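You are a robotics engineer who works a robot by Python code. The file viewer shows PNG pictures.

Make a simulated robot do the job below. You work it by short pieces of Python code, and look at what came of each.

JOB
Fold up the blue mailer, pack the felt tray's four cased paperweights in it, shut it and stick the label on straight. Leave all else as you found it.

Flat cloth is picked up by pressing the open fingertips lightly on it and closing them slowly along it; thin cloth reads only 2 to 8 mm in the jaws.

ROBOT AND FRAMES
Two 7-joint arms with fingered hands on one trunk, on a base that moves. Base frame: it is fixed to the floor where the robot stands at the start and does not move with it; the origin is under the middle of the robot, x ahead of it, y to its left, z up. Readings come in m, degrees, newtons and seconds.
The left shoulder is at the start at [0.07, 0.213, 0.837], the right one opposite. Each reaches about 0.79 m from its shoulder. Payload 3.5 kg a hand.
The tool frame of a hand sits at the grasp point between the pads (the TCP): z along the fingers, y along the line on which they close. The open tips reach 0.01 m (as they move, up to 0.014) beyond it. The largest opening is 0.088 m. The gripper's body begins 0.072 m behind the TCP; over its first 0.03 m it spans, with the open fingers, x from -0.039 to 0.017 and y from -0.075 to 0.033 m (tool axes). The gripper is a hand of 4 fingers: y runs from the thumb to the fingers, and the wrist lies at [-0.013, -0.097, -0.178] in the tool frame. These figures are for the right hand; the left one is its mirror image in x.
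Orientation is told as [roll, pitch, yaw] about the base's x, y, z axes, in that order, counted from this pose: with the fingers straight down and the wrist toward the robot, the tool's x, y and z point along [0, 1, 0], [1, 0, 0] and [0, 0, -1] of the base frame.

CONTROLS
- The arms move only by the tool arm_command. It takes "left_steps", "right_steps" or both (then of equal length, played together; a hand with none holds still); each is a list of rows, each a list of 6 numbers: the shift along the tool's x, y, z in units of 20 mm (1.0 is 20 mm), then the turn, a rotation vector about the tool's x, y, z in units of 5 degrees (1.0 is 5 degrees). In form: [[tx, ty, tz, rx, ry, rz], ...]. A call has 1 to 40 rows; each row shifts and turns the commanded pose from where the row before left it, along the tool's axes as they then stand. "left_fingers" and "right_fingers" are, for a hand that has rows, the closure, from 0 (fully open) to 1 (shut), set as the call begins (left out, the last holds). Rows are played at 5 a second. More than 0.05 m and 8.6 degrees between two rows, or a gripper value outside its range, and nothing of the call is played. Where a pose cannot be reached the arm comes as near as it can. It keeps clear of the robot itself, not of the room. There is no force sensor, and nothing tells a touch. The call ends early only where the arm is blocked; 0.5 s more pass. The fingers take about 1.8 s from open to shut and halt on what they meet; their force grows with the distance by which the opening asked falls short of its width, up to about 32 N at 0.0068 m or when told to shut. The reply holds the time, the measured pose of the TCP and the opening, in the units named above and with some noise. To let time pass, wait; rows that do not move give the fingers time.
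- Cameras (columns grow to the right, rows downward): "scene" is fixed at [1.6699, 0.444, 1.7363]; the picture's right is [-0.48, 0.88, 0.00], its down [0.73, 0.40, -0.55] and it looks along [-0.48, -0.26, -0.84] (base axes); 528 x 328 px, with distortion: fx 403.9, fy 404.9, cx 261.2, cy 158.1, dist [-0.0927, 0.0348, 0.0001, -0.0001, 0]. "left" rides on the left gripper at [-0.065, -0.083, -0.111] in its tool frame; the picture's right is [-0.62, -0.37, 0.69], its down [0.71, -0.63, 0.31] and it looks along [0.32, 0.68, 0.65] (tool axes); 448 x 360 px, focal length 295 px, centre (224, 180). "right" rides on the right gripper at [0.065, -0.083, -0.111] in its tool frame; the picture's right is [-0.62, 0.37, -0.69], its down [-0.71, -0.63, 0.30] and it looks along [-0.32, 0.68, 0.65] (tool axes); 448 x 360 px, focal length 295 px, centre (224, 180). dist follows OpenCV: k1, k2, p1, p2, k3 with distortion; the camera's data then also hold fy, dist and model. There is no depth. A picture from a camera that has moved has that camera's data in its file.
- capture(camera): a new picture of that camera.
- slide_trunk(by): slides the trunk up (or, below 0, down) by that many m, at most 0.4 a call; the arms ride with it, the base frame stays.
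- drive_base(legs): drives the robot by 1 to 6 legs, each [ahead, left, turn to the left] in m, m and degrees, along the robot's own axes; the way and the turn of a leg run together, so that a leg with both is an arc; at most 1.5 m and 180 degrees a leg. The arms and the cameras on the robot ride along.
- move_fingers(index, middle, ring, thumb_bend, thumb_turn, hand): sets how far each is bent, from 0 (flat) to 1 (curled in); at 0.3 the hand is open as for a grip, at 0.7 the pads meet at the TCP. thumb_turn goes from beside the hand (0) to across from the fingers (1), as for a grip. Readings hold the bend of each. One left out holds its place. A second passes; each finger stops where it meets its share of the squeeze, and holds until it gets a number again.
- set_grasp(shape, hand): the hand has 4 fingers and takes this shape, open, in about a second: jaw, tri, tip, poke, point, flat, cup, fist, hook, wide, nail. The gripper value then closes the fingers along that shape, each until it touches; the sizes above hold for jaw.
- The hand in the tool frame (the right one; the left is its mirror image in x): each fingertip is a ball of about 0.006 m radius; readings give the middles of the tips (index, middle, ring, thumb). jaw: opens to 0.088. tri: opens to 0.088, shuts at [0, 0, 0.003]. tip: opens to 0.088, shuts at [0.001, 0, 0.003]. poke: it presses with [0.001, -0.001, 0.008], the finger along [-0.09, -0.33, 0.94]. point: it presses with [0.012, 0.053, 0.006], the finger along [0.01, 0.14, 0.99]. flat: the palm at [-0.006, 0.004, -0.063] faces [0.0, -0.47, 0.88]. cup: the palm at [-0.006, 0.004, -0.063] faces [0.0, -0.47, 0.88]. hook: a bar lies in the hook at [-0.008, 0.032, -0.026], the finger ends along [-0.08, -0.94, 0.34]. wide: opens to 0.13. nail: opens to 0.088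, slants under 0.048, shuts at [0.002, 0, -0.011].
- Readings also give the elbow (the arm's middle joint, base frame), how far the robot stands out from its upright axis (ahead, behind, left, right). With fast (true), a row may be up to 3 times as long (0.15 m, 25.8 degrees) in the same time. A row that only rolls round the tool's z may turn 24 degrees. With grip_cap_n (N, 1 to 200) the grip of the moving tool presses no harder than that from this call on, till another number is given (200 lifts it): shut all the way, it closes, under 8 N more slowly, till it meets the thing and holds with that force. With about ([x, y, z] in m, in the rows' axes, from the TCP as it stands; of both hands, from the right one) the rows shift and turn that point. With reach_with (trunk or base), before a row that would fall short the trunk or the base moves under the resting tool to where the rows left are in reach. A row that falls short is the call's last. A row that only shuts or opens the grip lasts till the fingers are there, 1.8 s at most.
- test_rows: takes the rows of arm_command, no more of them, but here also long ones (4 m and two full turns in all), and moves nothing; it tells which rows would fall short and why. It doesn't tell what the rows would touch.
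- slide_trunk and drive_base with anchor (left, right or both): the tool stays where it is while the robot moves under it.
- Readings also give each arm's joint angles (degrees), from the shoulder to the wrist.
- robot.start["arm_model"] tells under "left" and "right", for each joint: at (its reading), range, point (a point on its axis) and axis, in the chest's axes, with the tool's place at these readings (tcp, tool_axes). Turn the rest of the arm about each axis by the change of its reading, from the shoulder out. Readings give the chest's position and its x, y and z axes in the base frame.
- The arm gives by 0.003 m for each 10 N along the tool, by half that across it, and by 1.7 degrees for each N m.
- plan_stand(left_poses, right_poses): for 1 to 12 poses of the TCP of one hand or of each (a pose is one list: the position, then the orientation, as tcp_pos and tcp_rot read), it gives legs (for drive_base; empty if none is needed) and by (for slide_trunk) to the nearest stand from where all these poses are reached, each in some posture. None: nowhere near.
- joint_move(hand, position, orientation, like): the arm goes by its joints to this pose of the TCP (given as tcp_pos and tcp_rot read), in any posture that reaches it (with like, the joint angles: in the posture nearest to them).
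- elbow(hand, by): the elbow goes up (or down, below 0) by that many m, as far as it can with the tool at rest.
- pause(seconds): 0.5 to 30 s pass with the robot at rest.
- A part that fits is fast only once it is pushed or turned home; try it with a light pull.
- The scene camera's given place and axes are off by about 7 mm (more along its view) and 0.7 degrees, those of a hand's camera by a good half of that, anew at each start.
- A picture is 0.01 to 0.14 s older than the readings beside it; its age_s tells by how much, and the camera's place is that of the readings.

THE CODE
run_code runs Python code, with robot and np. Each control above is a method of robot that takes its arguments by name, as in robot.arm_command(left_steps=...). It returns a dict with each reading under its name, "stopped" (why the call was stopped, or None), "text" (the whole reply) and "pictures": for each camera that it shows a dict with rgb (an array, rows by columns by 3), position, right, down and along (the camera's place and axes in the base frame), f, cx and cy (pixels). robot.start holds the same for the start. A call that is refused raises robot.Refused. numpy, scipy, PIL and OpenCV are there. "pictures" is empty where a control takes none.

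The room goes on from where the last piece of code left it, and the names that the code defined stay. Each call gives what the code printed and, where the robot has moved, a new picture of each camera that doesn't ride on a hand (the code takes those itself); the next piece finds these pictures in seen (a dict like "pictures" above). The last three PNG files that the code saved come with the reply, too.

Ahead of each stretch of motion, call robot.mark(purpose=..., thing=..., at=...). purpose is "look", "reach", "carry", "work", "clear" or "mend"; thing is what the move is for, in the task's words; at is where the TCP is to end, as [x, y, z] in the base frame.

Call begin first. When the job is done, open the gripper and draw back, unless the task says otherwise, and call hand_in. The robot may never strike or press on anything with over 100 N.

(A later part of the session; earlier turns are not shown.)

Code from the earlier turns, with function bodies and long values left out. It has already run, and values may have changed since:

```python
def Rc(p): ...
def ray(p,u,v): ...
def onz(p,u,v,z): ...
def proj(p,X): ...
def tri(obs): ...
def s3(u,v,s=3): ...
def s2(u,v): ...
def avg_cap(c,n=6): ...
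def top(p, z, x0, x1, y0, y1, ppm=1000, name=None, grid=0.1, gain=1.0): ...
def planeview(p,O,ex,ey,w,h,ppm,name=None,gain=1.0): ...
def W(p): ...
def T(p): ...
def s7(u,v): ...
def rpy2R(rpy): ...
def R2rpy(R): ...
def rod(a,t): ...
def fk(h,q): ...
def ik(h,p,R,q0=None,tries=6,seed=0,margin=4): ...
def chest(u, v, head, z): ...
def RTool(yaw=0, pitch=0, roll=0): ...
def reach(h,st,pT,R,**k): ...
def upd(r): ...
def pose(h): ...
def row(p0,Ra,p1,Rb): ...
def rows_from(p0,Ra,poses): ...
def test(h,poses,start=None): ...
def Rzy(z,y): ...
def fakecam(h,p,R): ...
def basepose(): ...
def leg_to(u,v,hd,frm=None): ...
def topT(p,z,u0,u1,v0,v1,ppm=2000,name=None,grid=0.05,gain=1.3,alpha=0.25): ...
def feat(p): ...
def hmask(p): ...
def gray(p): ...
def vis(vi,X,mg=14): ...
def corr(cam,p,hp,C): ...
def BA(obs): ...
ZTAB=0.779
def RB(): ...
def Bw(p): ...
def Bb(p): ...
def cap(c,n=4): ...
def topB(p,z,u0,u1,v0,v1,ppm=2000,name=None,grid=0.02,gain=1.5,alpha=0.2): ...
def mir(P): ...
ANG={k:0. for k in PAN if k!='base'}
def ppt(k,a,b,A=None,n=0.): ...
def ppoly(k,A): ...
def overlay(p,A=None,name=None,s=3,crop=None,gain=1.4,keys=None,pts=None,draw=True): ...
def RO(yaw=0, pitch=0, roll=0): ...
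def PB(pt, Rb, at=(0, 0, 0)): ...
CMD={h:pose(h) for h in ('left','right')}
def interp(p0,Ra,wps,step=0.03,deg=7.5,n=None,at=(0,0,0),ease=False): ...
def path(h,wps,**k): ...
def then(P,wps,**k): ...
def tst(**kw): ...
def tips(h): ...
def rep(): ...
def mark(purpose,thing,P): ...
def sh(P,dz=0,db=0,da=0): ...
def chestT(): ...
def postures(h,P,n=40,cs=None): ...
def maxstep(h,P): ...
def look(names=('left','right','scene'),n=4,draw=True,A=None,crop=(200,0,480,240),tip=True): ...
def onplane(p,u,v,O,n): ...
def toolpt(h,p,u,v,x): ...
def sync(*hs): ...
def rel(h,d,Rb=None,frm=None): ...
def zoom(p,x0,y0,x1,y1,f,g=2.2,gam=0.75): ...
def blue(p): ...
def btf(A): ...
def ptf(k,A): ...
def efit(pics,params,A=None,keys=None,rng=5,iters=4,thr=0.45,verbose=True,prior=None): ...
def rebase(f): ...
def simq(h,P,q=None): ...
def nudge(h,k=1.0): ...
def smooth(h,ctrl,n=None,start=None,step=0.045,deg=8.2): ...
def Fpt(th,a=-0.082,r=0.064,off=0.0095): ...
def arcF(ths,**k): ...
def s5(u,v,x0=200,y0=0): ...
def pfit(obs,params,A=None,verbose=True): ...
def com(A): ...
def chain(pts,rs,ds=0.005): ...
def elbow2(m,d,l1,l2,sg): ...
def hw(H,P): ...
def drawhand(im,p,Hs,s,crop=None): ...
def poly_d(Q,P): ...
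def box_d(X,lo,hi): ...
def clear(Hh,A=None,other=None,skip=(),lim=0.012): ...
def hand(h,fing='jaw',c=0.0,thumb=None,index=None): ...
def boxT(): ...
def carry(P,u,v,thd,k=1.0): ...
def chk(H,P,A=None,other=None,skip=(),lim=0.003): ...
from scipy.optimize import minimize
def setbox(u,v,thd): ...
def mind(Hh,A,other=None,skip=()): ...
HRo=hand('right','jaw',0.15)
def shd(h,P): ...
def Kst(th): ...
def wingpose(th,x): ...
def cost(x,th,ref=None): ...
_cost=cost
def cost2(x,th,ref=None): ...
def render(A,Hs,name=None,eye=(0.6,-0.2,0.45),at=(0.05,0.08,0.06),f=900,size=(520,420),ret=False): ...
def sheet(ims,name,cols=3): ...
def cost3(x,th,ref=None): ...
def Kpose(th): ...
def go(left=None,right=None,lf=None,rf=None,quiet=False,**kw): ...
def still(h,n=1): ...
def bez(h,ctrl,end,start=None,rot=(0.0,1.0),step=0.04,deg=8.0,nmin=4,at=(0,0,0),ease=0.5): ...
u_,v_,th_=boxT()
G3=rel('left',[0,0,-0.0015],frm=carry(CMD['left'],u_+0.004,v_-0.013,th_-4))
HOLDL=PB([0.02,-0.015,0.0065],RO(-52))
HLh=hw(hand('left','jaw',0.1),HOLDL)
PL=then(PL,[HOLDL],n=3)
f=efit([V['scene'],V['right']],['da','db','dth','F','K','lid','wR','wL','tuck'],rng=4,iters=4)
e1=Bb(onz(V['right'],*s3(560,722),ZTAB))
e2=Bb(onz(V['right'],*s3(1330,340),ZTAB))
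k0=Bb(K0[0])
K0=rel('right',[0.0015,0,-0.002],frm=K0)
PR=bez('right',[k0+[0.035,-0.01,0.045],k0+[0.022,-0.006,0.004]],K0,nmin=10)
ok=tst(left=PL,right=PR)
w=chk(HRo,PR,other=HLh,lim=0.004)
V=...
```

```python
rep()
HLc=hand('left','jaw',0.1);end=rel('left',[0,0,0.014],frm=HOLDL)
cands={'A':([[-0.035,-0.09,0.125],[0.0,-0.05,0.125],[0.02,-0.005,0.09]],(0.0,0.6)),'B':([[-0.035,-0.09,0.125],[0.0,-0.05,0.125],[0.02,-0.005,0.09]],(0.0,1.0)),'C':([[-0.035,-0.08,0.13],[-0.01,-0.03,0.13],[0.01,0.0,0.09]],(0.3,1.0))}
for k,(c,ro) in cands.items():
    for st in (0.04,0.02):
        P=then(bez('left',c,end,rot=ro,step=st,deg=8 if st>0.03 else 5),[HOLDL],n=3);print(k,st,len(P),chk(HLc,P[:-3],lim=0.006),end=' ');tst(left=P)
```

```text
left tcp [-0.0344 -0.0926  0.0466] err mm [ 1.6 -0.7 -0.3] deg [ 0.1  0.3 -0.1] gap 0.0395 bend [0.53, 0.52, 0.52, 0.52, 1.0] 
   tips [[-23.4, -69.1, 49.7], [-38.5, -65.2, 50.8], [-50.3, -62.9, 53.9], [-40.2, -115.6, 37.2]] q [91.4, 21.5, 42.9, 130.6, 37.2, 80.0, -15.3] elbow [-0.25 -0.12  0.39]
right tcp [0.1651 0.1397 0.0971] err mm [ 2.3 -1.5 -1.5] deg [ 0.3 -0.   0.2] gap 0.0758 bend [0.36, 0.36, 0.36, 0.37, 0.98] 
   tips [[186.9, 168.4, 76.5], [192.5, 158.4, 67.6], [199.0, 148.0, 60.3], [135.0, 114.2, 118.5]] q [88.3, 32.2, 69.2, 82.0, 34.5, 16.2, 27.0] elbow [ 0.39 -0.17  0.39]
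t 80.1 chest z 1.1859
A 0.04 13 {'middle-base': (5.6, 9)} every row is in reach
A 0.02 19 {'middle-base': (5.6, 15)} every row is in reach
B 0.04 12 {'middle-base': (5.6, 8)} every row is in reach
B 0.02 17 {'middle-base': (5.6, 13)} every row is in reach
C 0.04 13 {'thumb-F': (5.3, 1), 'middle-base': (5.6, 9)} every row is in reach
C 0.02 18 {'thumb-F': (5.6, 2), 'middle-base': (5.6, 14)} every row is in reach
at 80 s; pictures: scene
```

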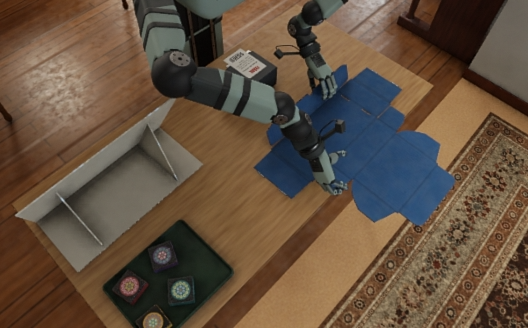

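```python
PL=then(bez('left',cands['A'][0],end,rot=cands['A'][1],step=0.03),[HOLDL],n=3)
PRR=[CMD['right']]*(len(PL)-len(PR))+PR
if tst(left=PL,right=PRR):
    mark('reach','blue mailer (back wall)',PR);go(left=PL,right=PRR,lf=0.1)
    V=look(crop=(200,0,480,280))
```

```text
every row is in reach
left tcp [ 0.0215 -0.0135  0.0129] err mm [1.5 1.5 6.4] deg [ 1.1 -0.6 -0.1] gap 0.0786 bend [0.34, 0.35, 0.34, 0.33, 0.98] 
   tips [[61.0, 11.0, 10.6], [50.7, 21.9, 10.9], [43.5, 32.8, 13.8], [-15.3, -42.6, 9.3]] q [103.6, 7.1, 22.3, 100.4, -7.8, 18.8, -57.2] elbow [-0.19 -0.12  0.45]
right tcp [ 0.1277  0.1683 -0.0042] err mm [ 1.6 -0.9 -0.8] deg [0.2 0.  0.1] gap 0.0758 bend [0.36, 0.36, 0.36, 0.37, 0.98] 
   tips [[148.6, 197.7, -24.9], [154.5, 187.8, -33.7], [161.3, 177.6, -41.1], [98.4, 142.0, 17.3]] q [74.9, 15.6, 64.9, 53.1, 22.3, 7.6, 20.8] elbow [ 0.31 -0.16  0.32]
t 84.1 chest z 1.1885
at 84 s; pictures: scene, left.png, right.png, scene.png
```

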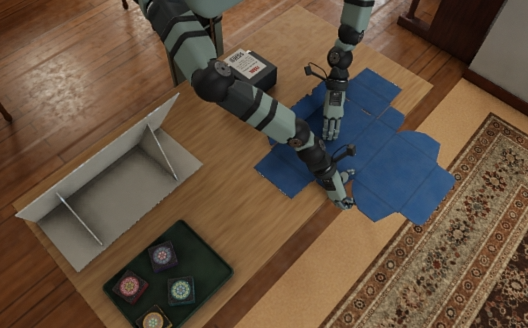

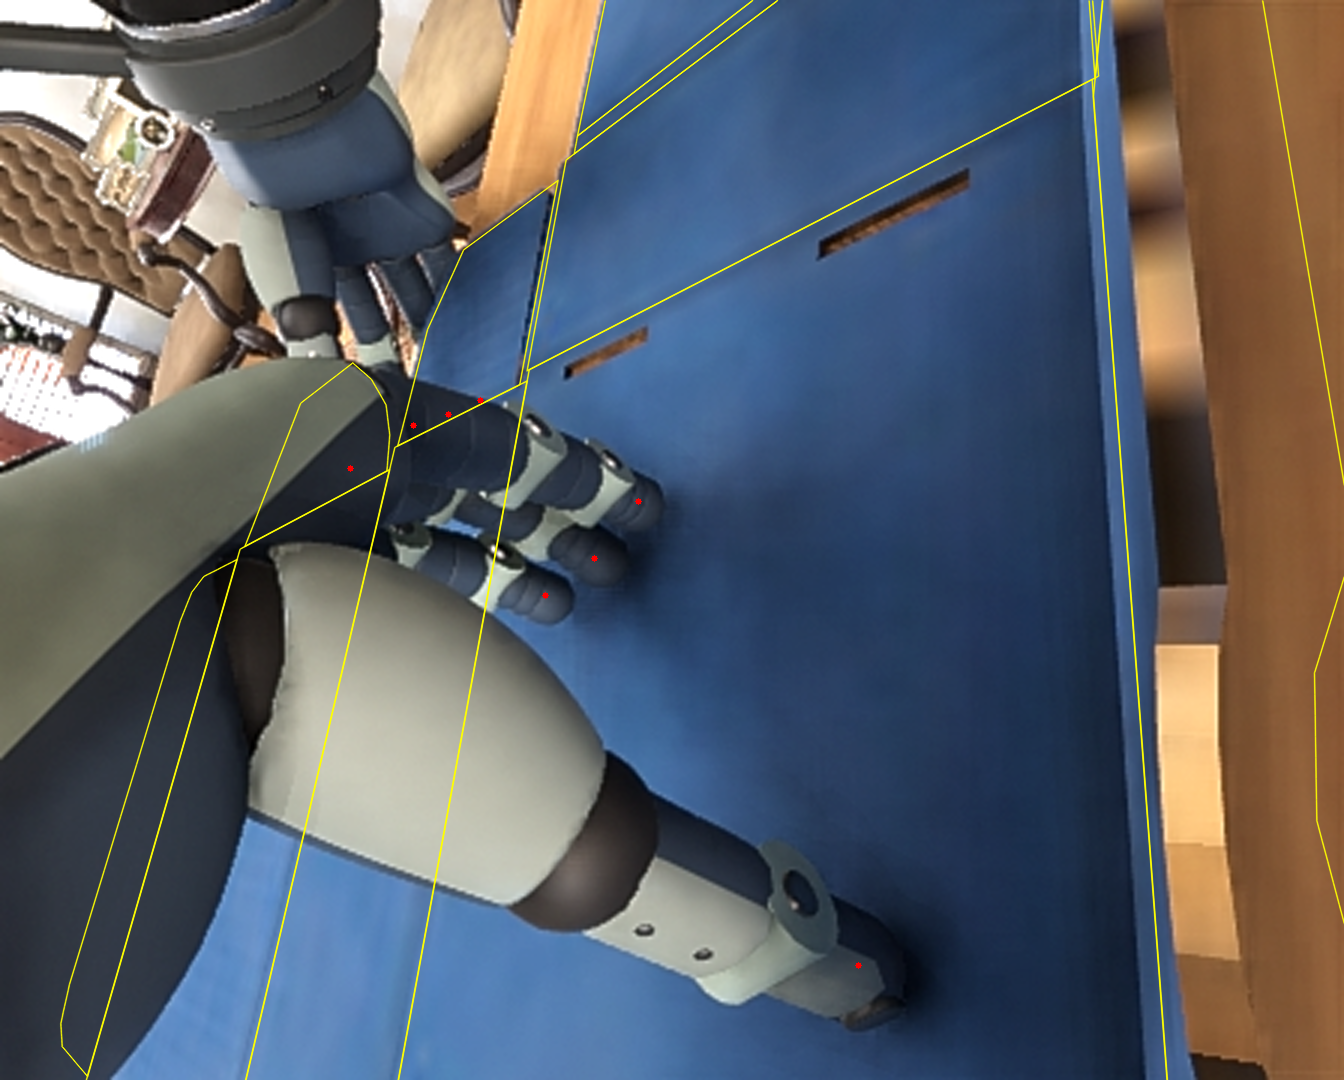

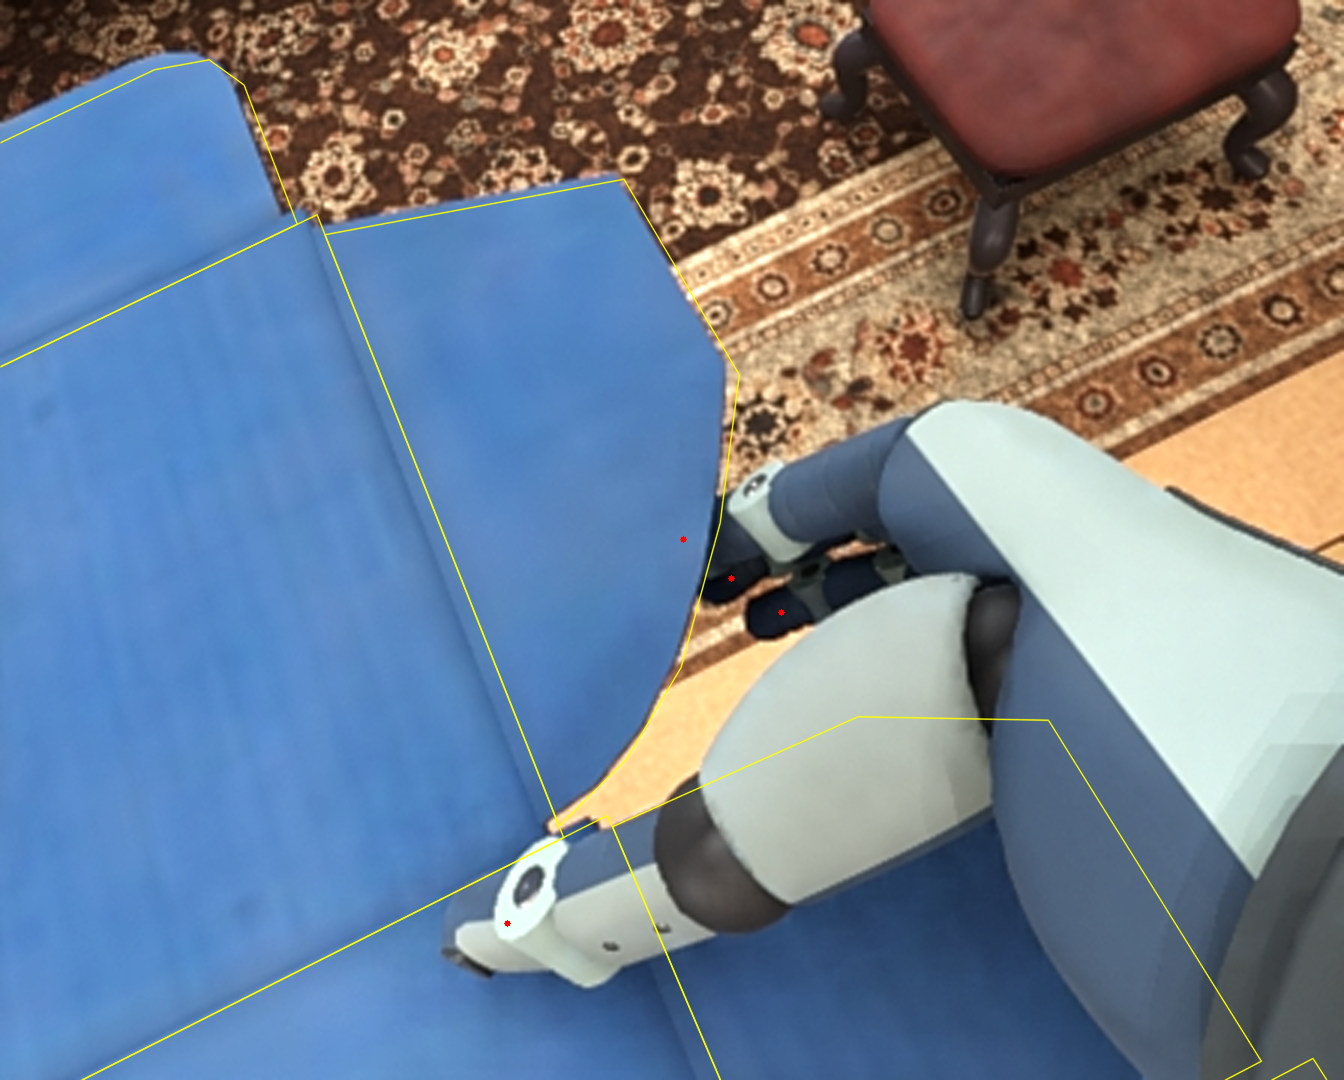

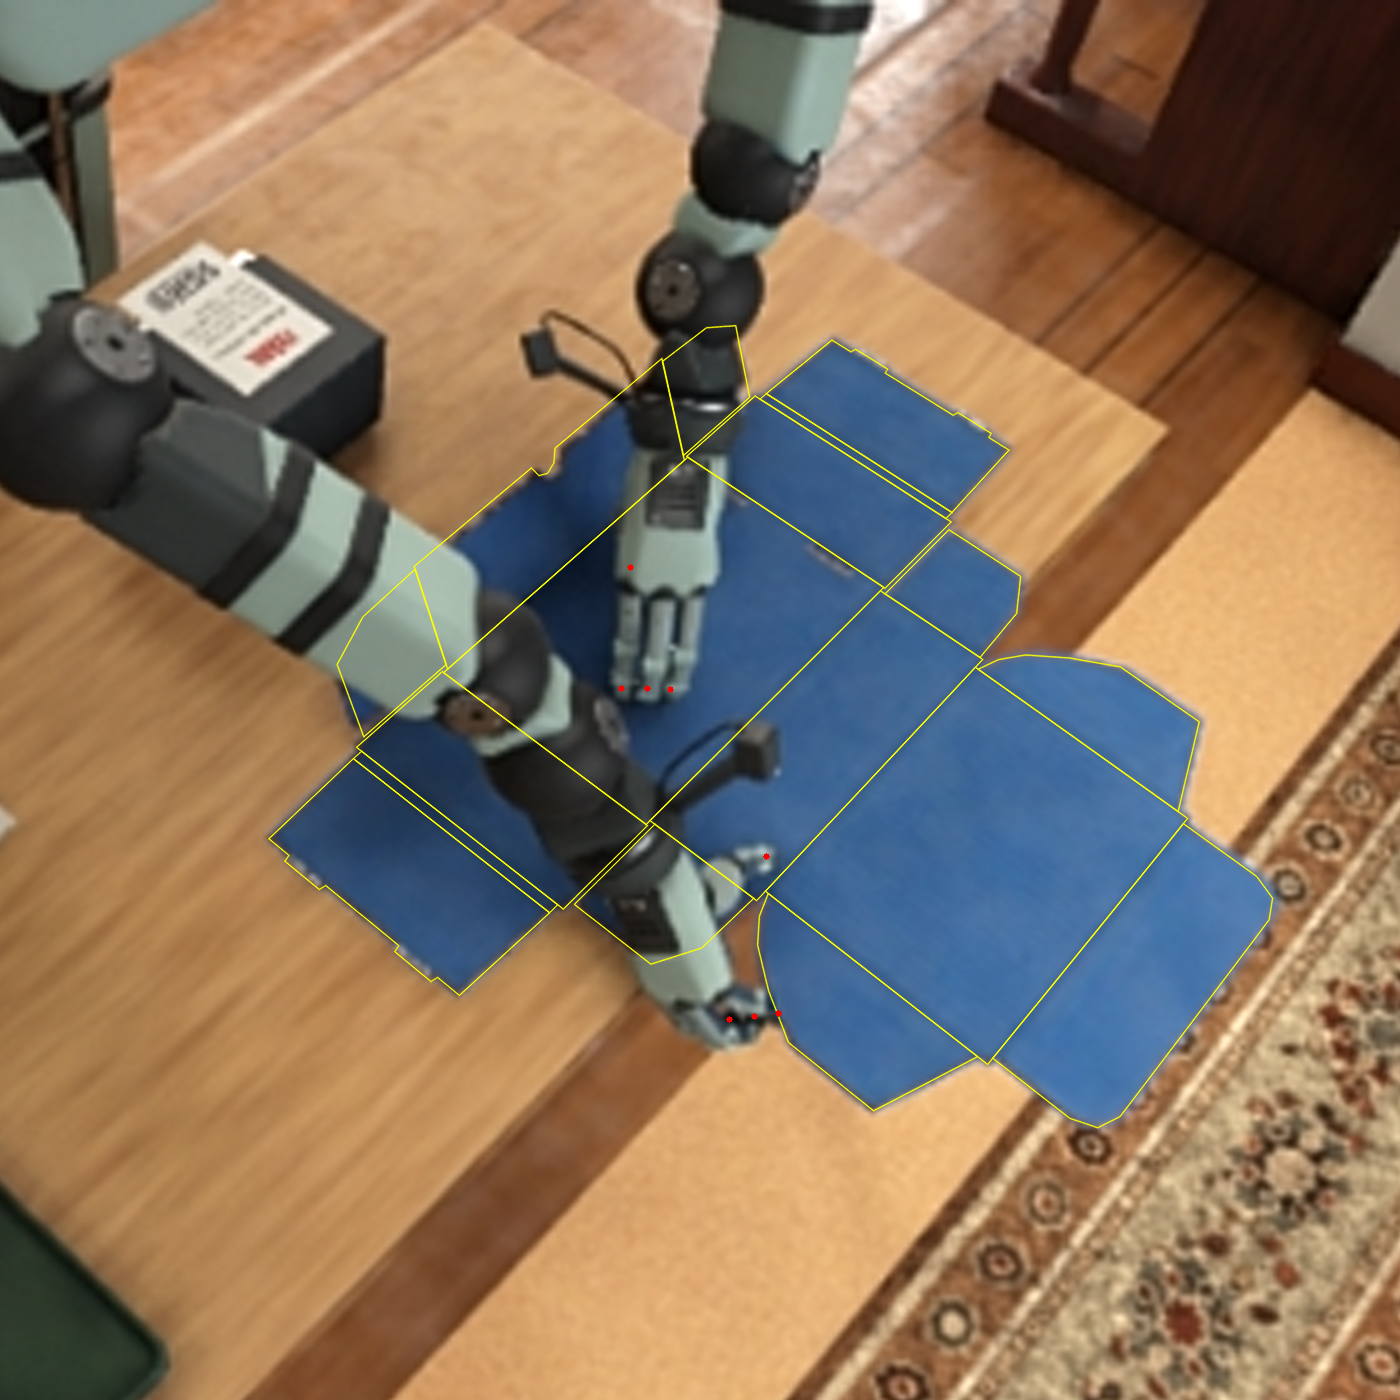

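```python
PR=path('right',[Kpose(t) for t in np.arange(4,46,3)],step=0.014,deg=5)
print(len(PR))
mark('work','blue mailer (back wall)',Kpose(112)[0]);go(right=PR)
V=look(A=Kst(43),crop=(200,0,480,280));f=efit([V['scene'],V['right']],['da','db','dth','K','lid','wR'],A=Kst(43),rng=8,iters=6)
```

```text
11
left tcp [ 0.0221 -0.0124  0.0121] err mm [2.1 2.6 5.6] deg [ 1.2 -0.6 -0.1] gap 0.0775 bend [0.34, 0.33, 0.34, 0.36, 0.98] 
   tips [[61.5, 12.0, 9.8], [53.9, 23.5, 10.3], [44.0, 33.9, 13.0], [-14.7, -41.6, 8.5]] q [104.1, 7.1, 22.3, 100.7, -7.7, 18.9, -57.1] elbow [-0.19 -0.12  0.45]
right tcp [0.1154 0.1201 0.0681] err mm [ 5.   1.2 -0.2] deg [ 0.4 -0.1 -0.6] gap 0.0742 bend [0.34, 0.36, 0.36, 0.37, 0.98] 
   tips [[117.5, 165.8, 62.4], [122.1, 159.3, 48.4], [130.4, 157.3, 37.0], [107.5, 77.0, 77.7]] q [75.7, 32.5, 58.9, 71.7, -13.4, -5.4, -7.1] elbow [ 0.4  -0.18  0.33]
t 86.8 chest z 1.1856
{'da': (-1.3, 0.5), 'db': (2.3, 0.7), 'dth': (0.9, 0.2), 'K': (35.3, 1.4), 'lid': (18.1, 2.0), 'wR': (19.4, 21.0)} n [130, 6] med 0.74
at 87 s; pictures: scene, left.png, right.png, scene.png
```

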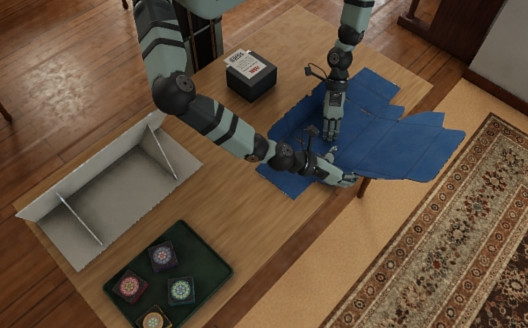

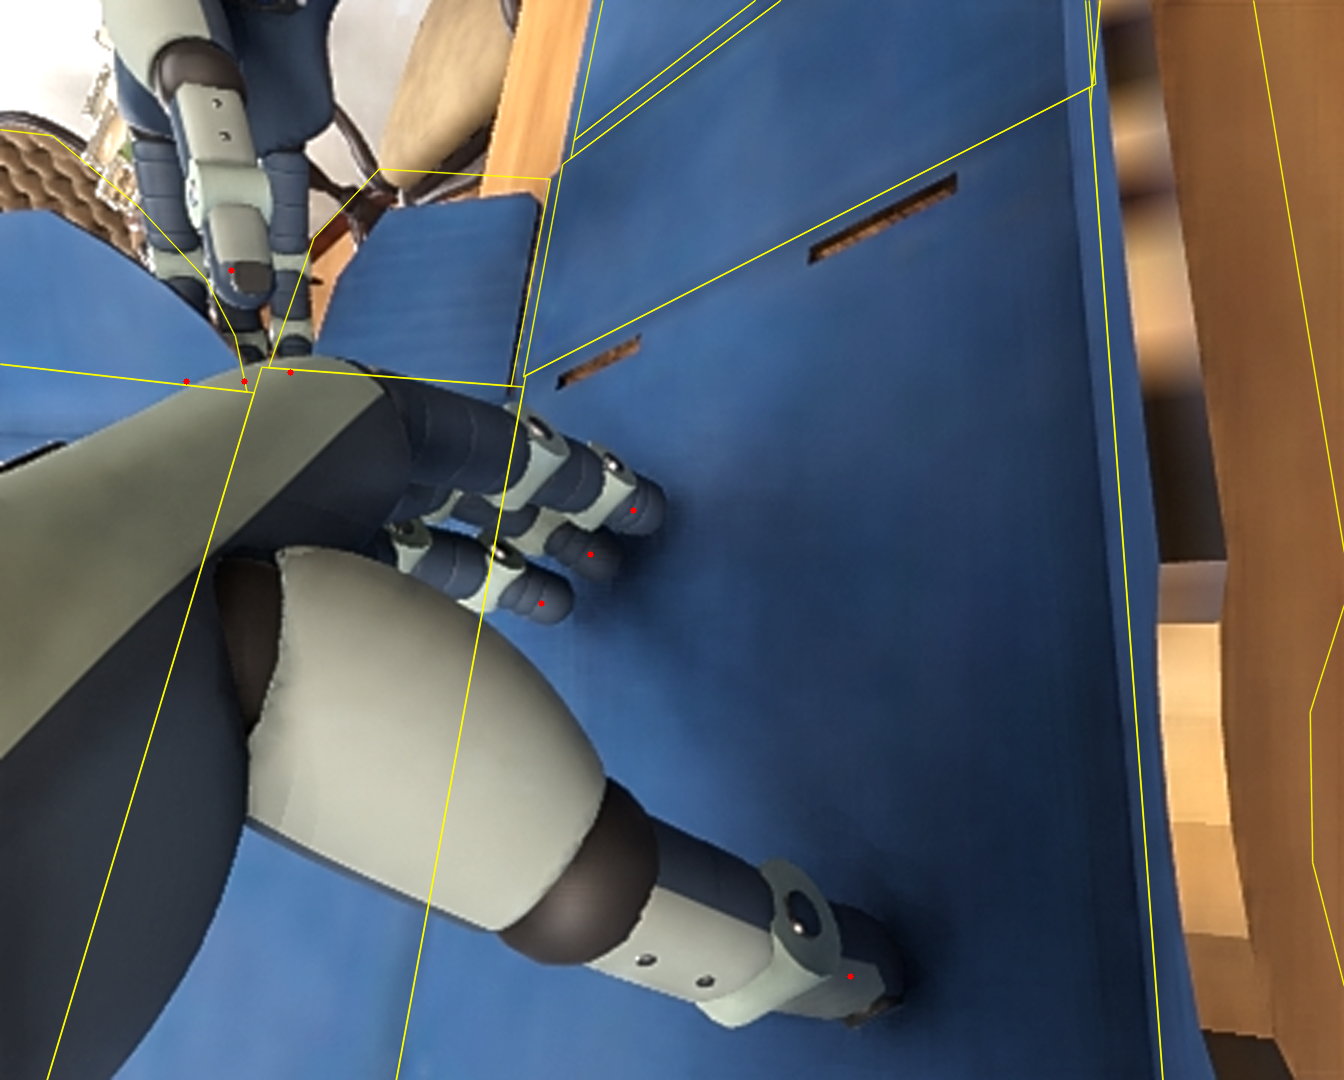

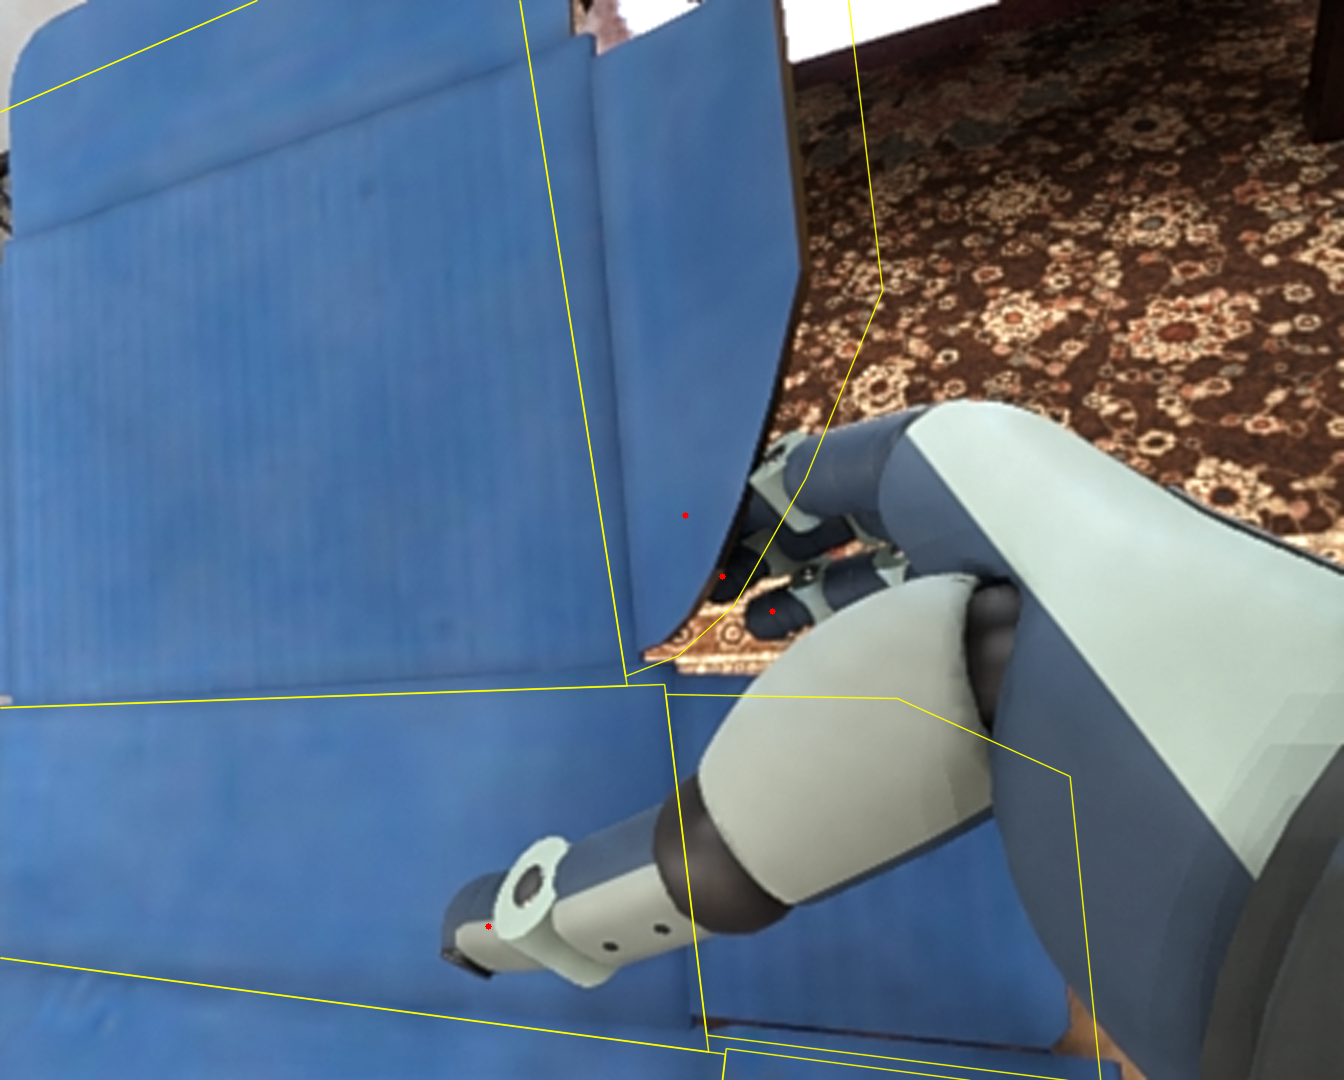

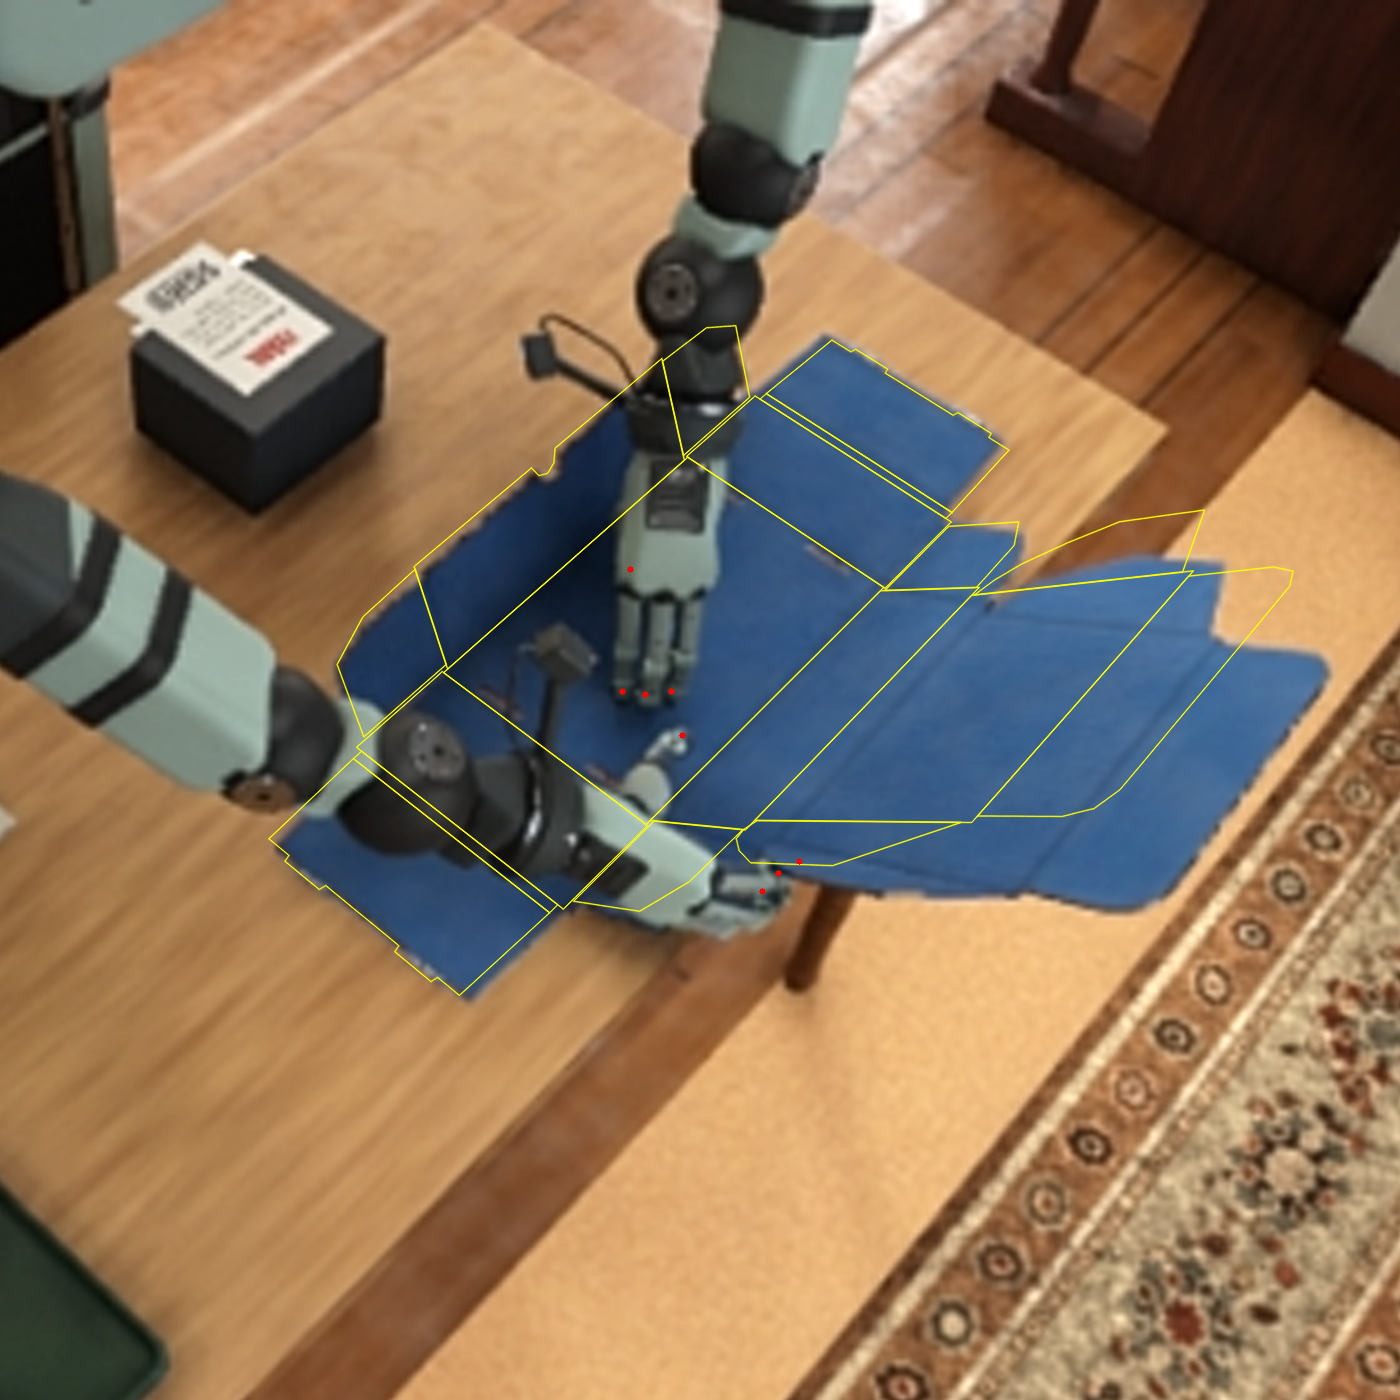

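```python
pr=V['right'];sc=V['scene'];pl=V['left']
f=pfit([(pr,'wR',(.172,.215),s3(802,268)),(pr,'lid',(.107,.3005),s3(592,37)),(pr,'lid',(.107,.153),s3(640,658)),(pr,'lid',(-.107,.3005),s3(8,240)),(pr,'K',(.1152,.079),s3(695,1018)),
 (sc,'wL',(-.172,.271),s5(1223,564)),(sc,'iR',(.2727,.0705),s5(468,1000)),(sc,'iL',(-.2727,-.0705),s5(827,335)),(sc,'iL',(-.2727,.0705),s5(1003,445)),(pl,'wR',(.172,.215),s3(48,210)),(pl,'eBR',(.187,.133),s3(388,208))],['da','db','dth','K','lid','wR'],Kst(38))
overlay(pr,f,'right.png');overlay(sc,f,'scene.png',5,(200,0,480,280))
print(clear(hw(HRo,pose('right')),f,lim=0.012))
```

```text
{'da': -1.3, 'db': 0.3, 'dth': 1.2, 'K': 32.1, 'lid': 2.0, 'wR': 36.7} [0.4, 1.4, 0.9, -1.2, -0.4, -0.2, 0.1, 0.9, 0.2, 0.3, 0.3, 0.0, 0.6, -0.3, -0.4, 0.2, 0.2, -0.4, -1.8, 0.2, -1.2, 0.5]
{'index-lid': 6.8, 'middle-lid': 10.7, 'ring-eBR': 8.2, 'index-wR': -3.4, 'middle-wR': 5.7}
at 87 s; pictures: right.png, scene.png
```

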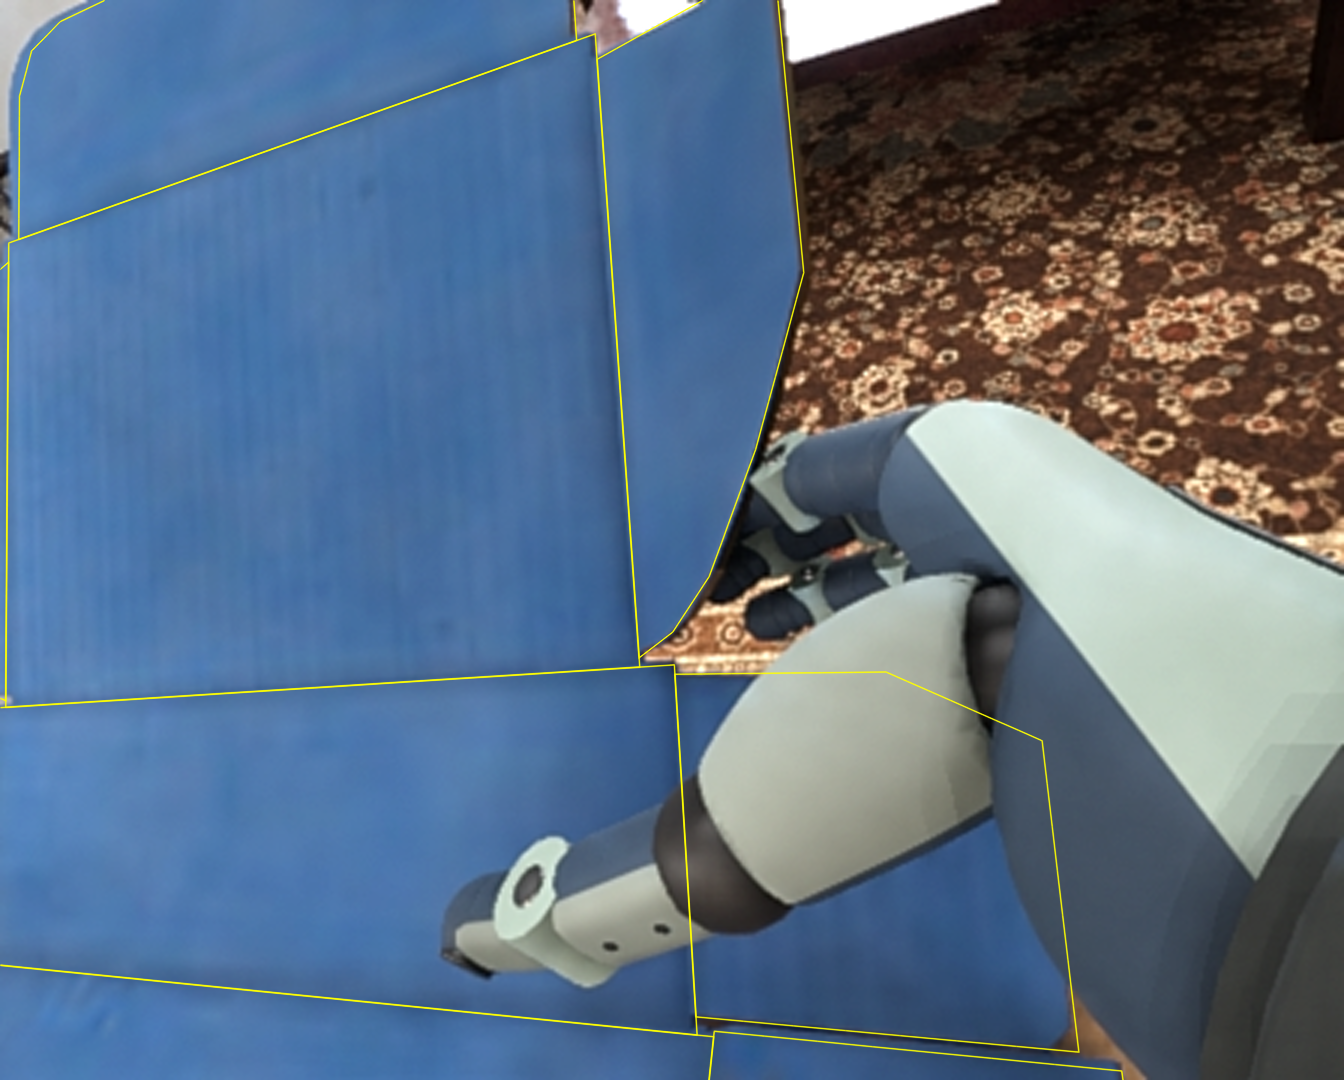

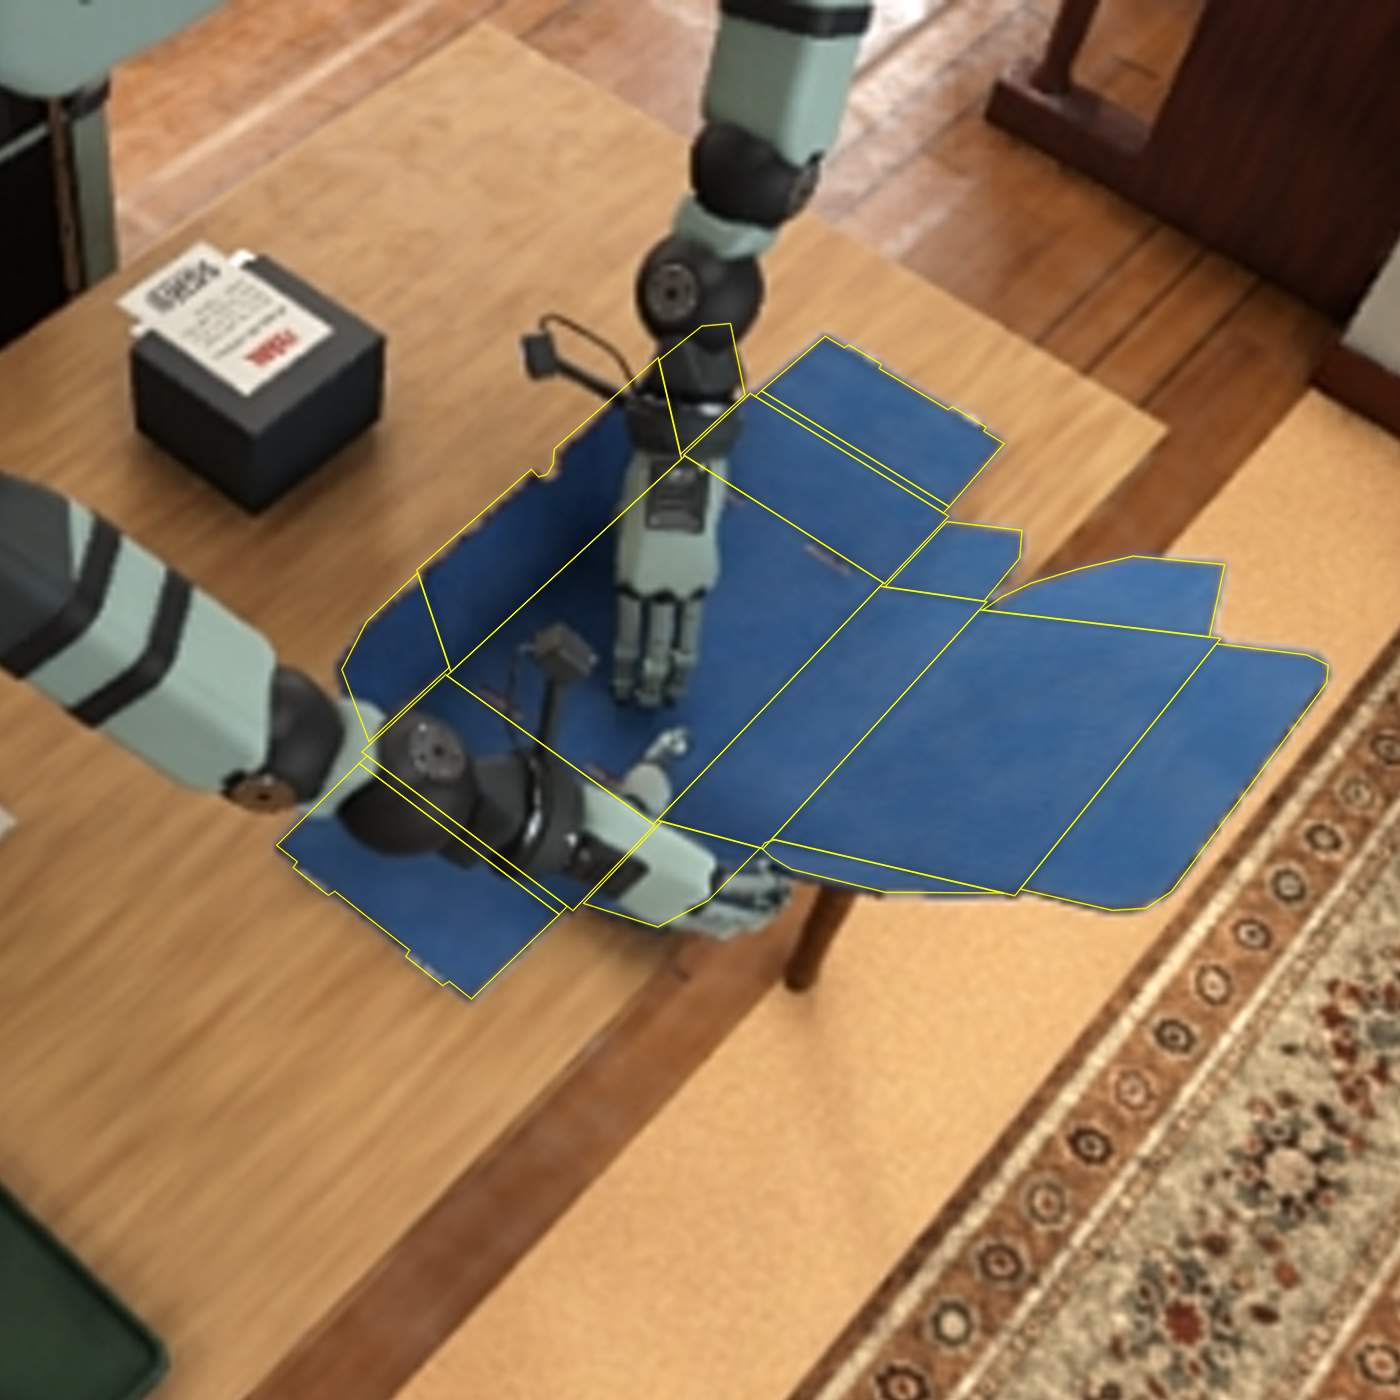

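```python
rebase(f);ANG['F']=68.
HLh=hw(hand('left','jaw',0.1),pose('left'))
def Kst(th): return {**ANG,'K':th,'wR':36,'lid':0.06*th}
def cost4(x,th,ref): return _cost(x,th,ref)+10*max(0,7-x[5])**2+0.5*max(0,x[3]-97)**2
x=np.array([-6,-12,68,99,176,12.]);KEY={}
Rcur=RB().T@CMD['right'][1];ref=np.array([-7.7,-13.7,66,0,0,0])
for th in (45,60,75,90,105,116):
    for rep_ in range(2):
        s=minimize(cost4,x,args=(th,ref),method='Nelder-Mead',options=dict(maxfev=300,initial_simplex=x+np.vstack([np.zeros(6),np.diag([8,8,8,-4,4,4])])));x=s.x
    KEY[th]=x;ref=x;P=wingpose(th,x);print(th,round(s.fun,1),x.round(0),Bb(P[0]).round(3),clear(hw(HRo,P),Kst(th),HLh,lim=0.007),clear(HLh,Kst(th),skip=['base','table'],lim=0.01))
print(Bb(CMD['right'][0]))
```

```text
45 0.5 [  2. -15.  72.  97. 177.   9.] [0.105 0.111 0.076] {'index-lid': 0.0, 'middle-lid': 6.7, 'index-wR': 0.2, 'middle-wR': 6.9} {}
60 0.0 [  3. -15.  74.  97. 178.   7.] [0.106 0.09  0.095] {'ring-K': 6.1, 'index-lid': 0.0, 'middle-lid': 2.9, 'ring-lid': 5.9, 'index-wR': 0.3, 'middle-wR': 3.3, 'ring-wR': 6.1} {}
75 0.3 [  6.  -8.  72.  96. 181.   8.] [0.107 0.066 0.106] {'ring-K': 4.0, 'index-lid': 0.1, 'middle-lid': 1.0, 'ring-lid': 2.4, 'index-wR': 1.7, 'middle-wR': 2.3, 'ring-wR': 2.6} {}
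90 1.0 [ 12.   5.  70.  97. 181.   8.] [0.111 0.04  0.101] {'ring-K': 3.9, 'index-lid': 0.1, 'middle-lid': 0.8, 'ring-lid': 2.4, 'index-wR': 2.8, 'middle-wR': 2.8, 'ring-wR': 2.6} {}
105 0.9 [ 16.  15.  72.  97. 184.   8.] [0.115 0.015 0.094] {'ring-K': 3.9, 'index-lid': 0.9, 'middle-lid': 0.1, 'ring-lid': 0.8, 'index-wR': 4.1, 'middle-wR': 2.9, 'ring-wR': 1.2} {}
116 0.9 [ 23.  24.  64.  97. 183.   8.] [ 0.119 -0.     0.081] {'ring-K': 3.9, 'index-lid': 0.8, 'middle-lid': 0.1, 'ring-lid': 1.4, 'index-wR': 4.9, 'middle-wR': 3.2, 'ring-wR': 1.7} {'ring-K': 8.2, 'ring-lid': 5.2, 'palm-lid': 2.5, 'wrist-lid': -10.2, 'wrist-tuck': -11.9}
[0.11417987 0.11615691 0.06826329]
at 87 s; pictures: none, as the robot has not moved
```

```python
def Kpose(th):
    ks=sorted(KEY);x=np.array([np.interp(th,ks,[KEY[k][j] for k in ks]) for j in range(6)]);return wingpose(th,x)
PR=path('right',[Kpose(t) for t in np.arange(48,91,3)],step=0.013,deg=5)
print([o[2] for o in simq('right',PR)][::3])
if tst(right=PR):
    go(right=PR)
    V=look(A=Kst(86),crop=(200,0,480,280));f=efit([V['scene'],V['right']],['da','db','dth','K','lid','wR'],A=Kst(86),rng=6,iters=6)
```

```text
[array([ 0.39, -0.19,  0.32]), array([ 0.4 , -0.19,  0.33]), array([ 0.42, -0.2 ,  0.33])]
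every row is in reach
left tcp [ 0.0236 -0.0143  0.013 ] err mm [2.6 1.5 6.5] deg [ 0.7 -0.5 -0.3] gap 0.0732 bend [0.34, 0.36, 0.34, 0.38, 0.98] 
   tips [[63.6, 9.2, 10.4], [52.6, 18.7, 11.2], [46.7, 31.5, 13.5], [-10.8, -39.7, 10.0]] q [104.1, 7.1, 22.3, 100.7, -7.6, 18.4, -57.1] elbow [-0.19 -0.11  0.45]
right tcp [0.1137 0.0414 0.1015] err mm [2.2 1.1 0.7] deg [ 0.8 -0.  -0.2] gap 0.0742 bend [0.36, 0.36, 0.36, 0.37, 0.98] 
   tips [[99.9, 82.0, 109.1], [105.0, 84.5, 95.7], [111.9, 89.0, 84.1], [120.9, -2.6, 96.5]] q [73.3, 38.6, 55.1, 76.8, -32.6, -22.7, -25.8] elbow [ 0.42 -0.21  0.32]
t 89.1 chest z 1.1853
{'da': (-3.7, 0.7), 'db': (-9.6, 0.3), 'dth': (4.5, 0.1), 'K': (77.9, 0.3), 'lid': (15.4, 0.4), 'wR': (28.5, 1.0)} n [293, 8] med 0.26
at 89 s; pictures: scene, left.png, right.png, scene.png
```

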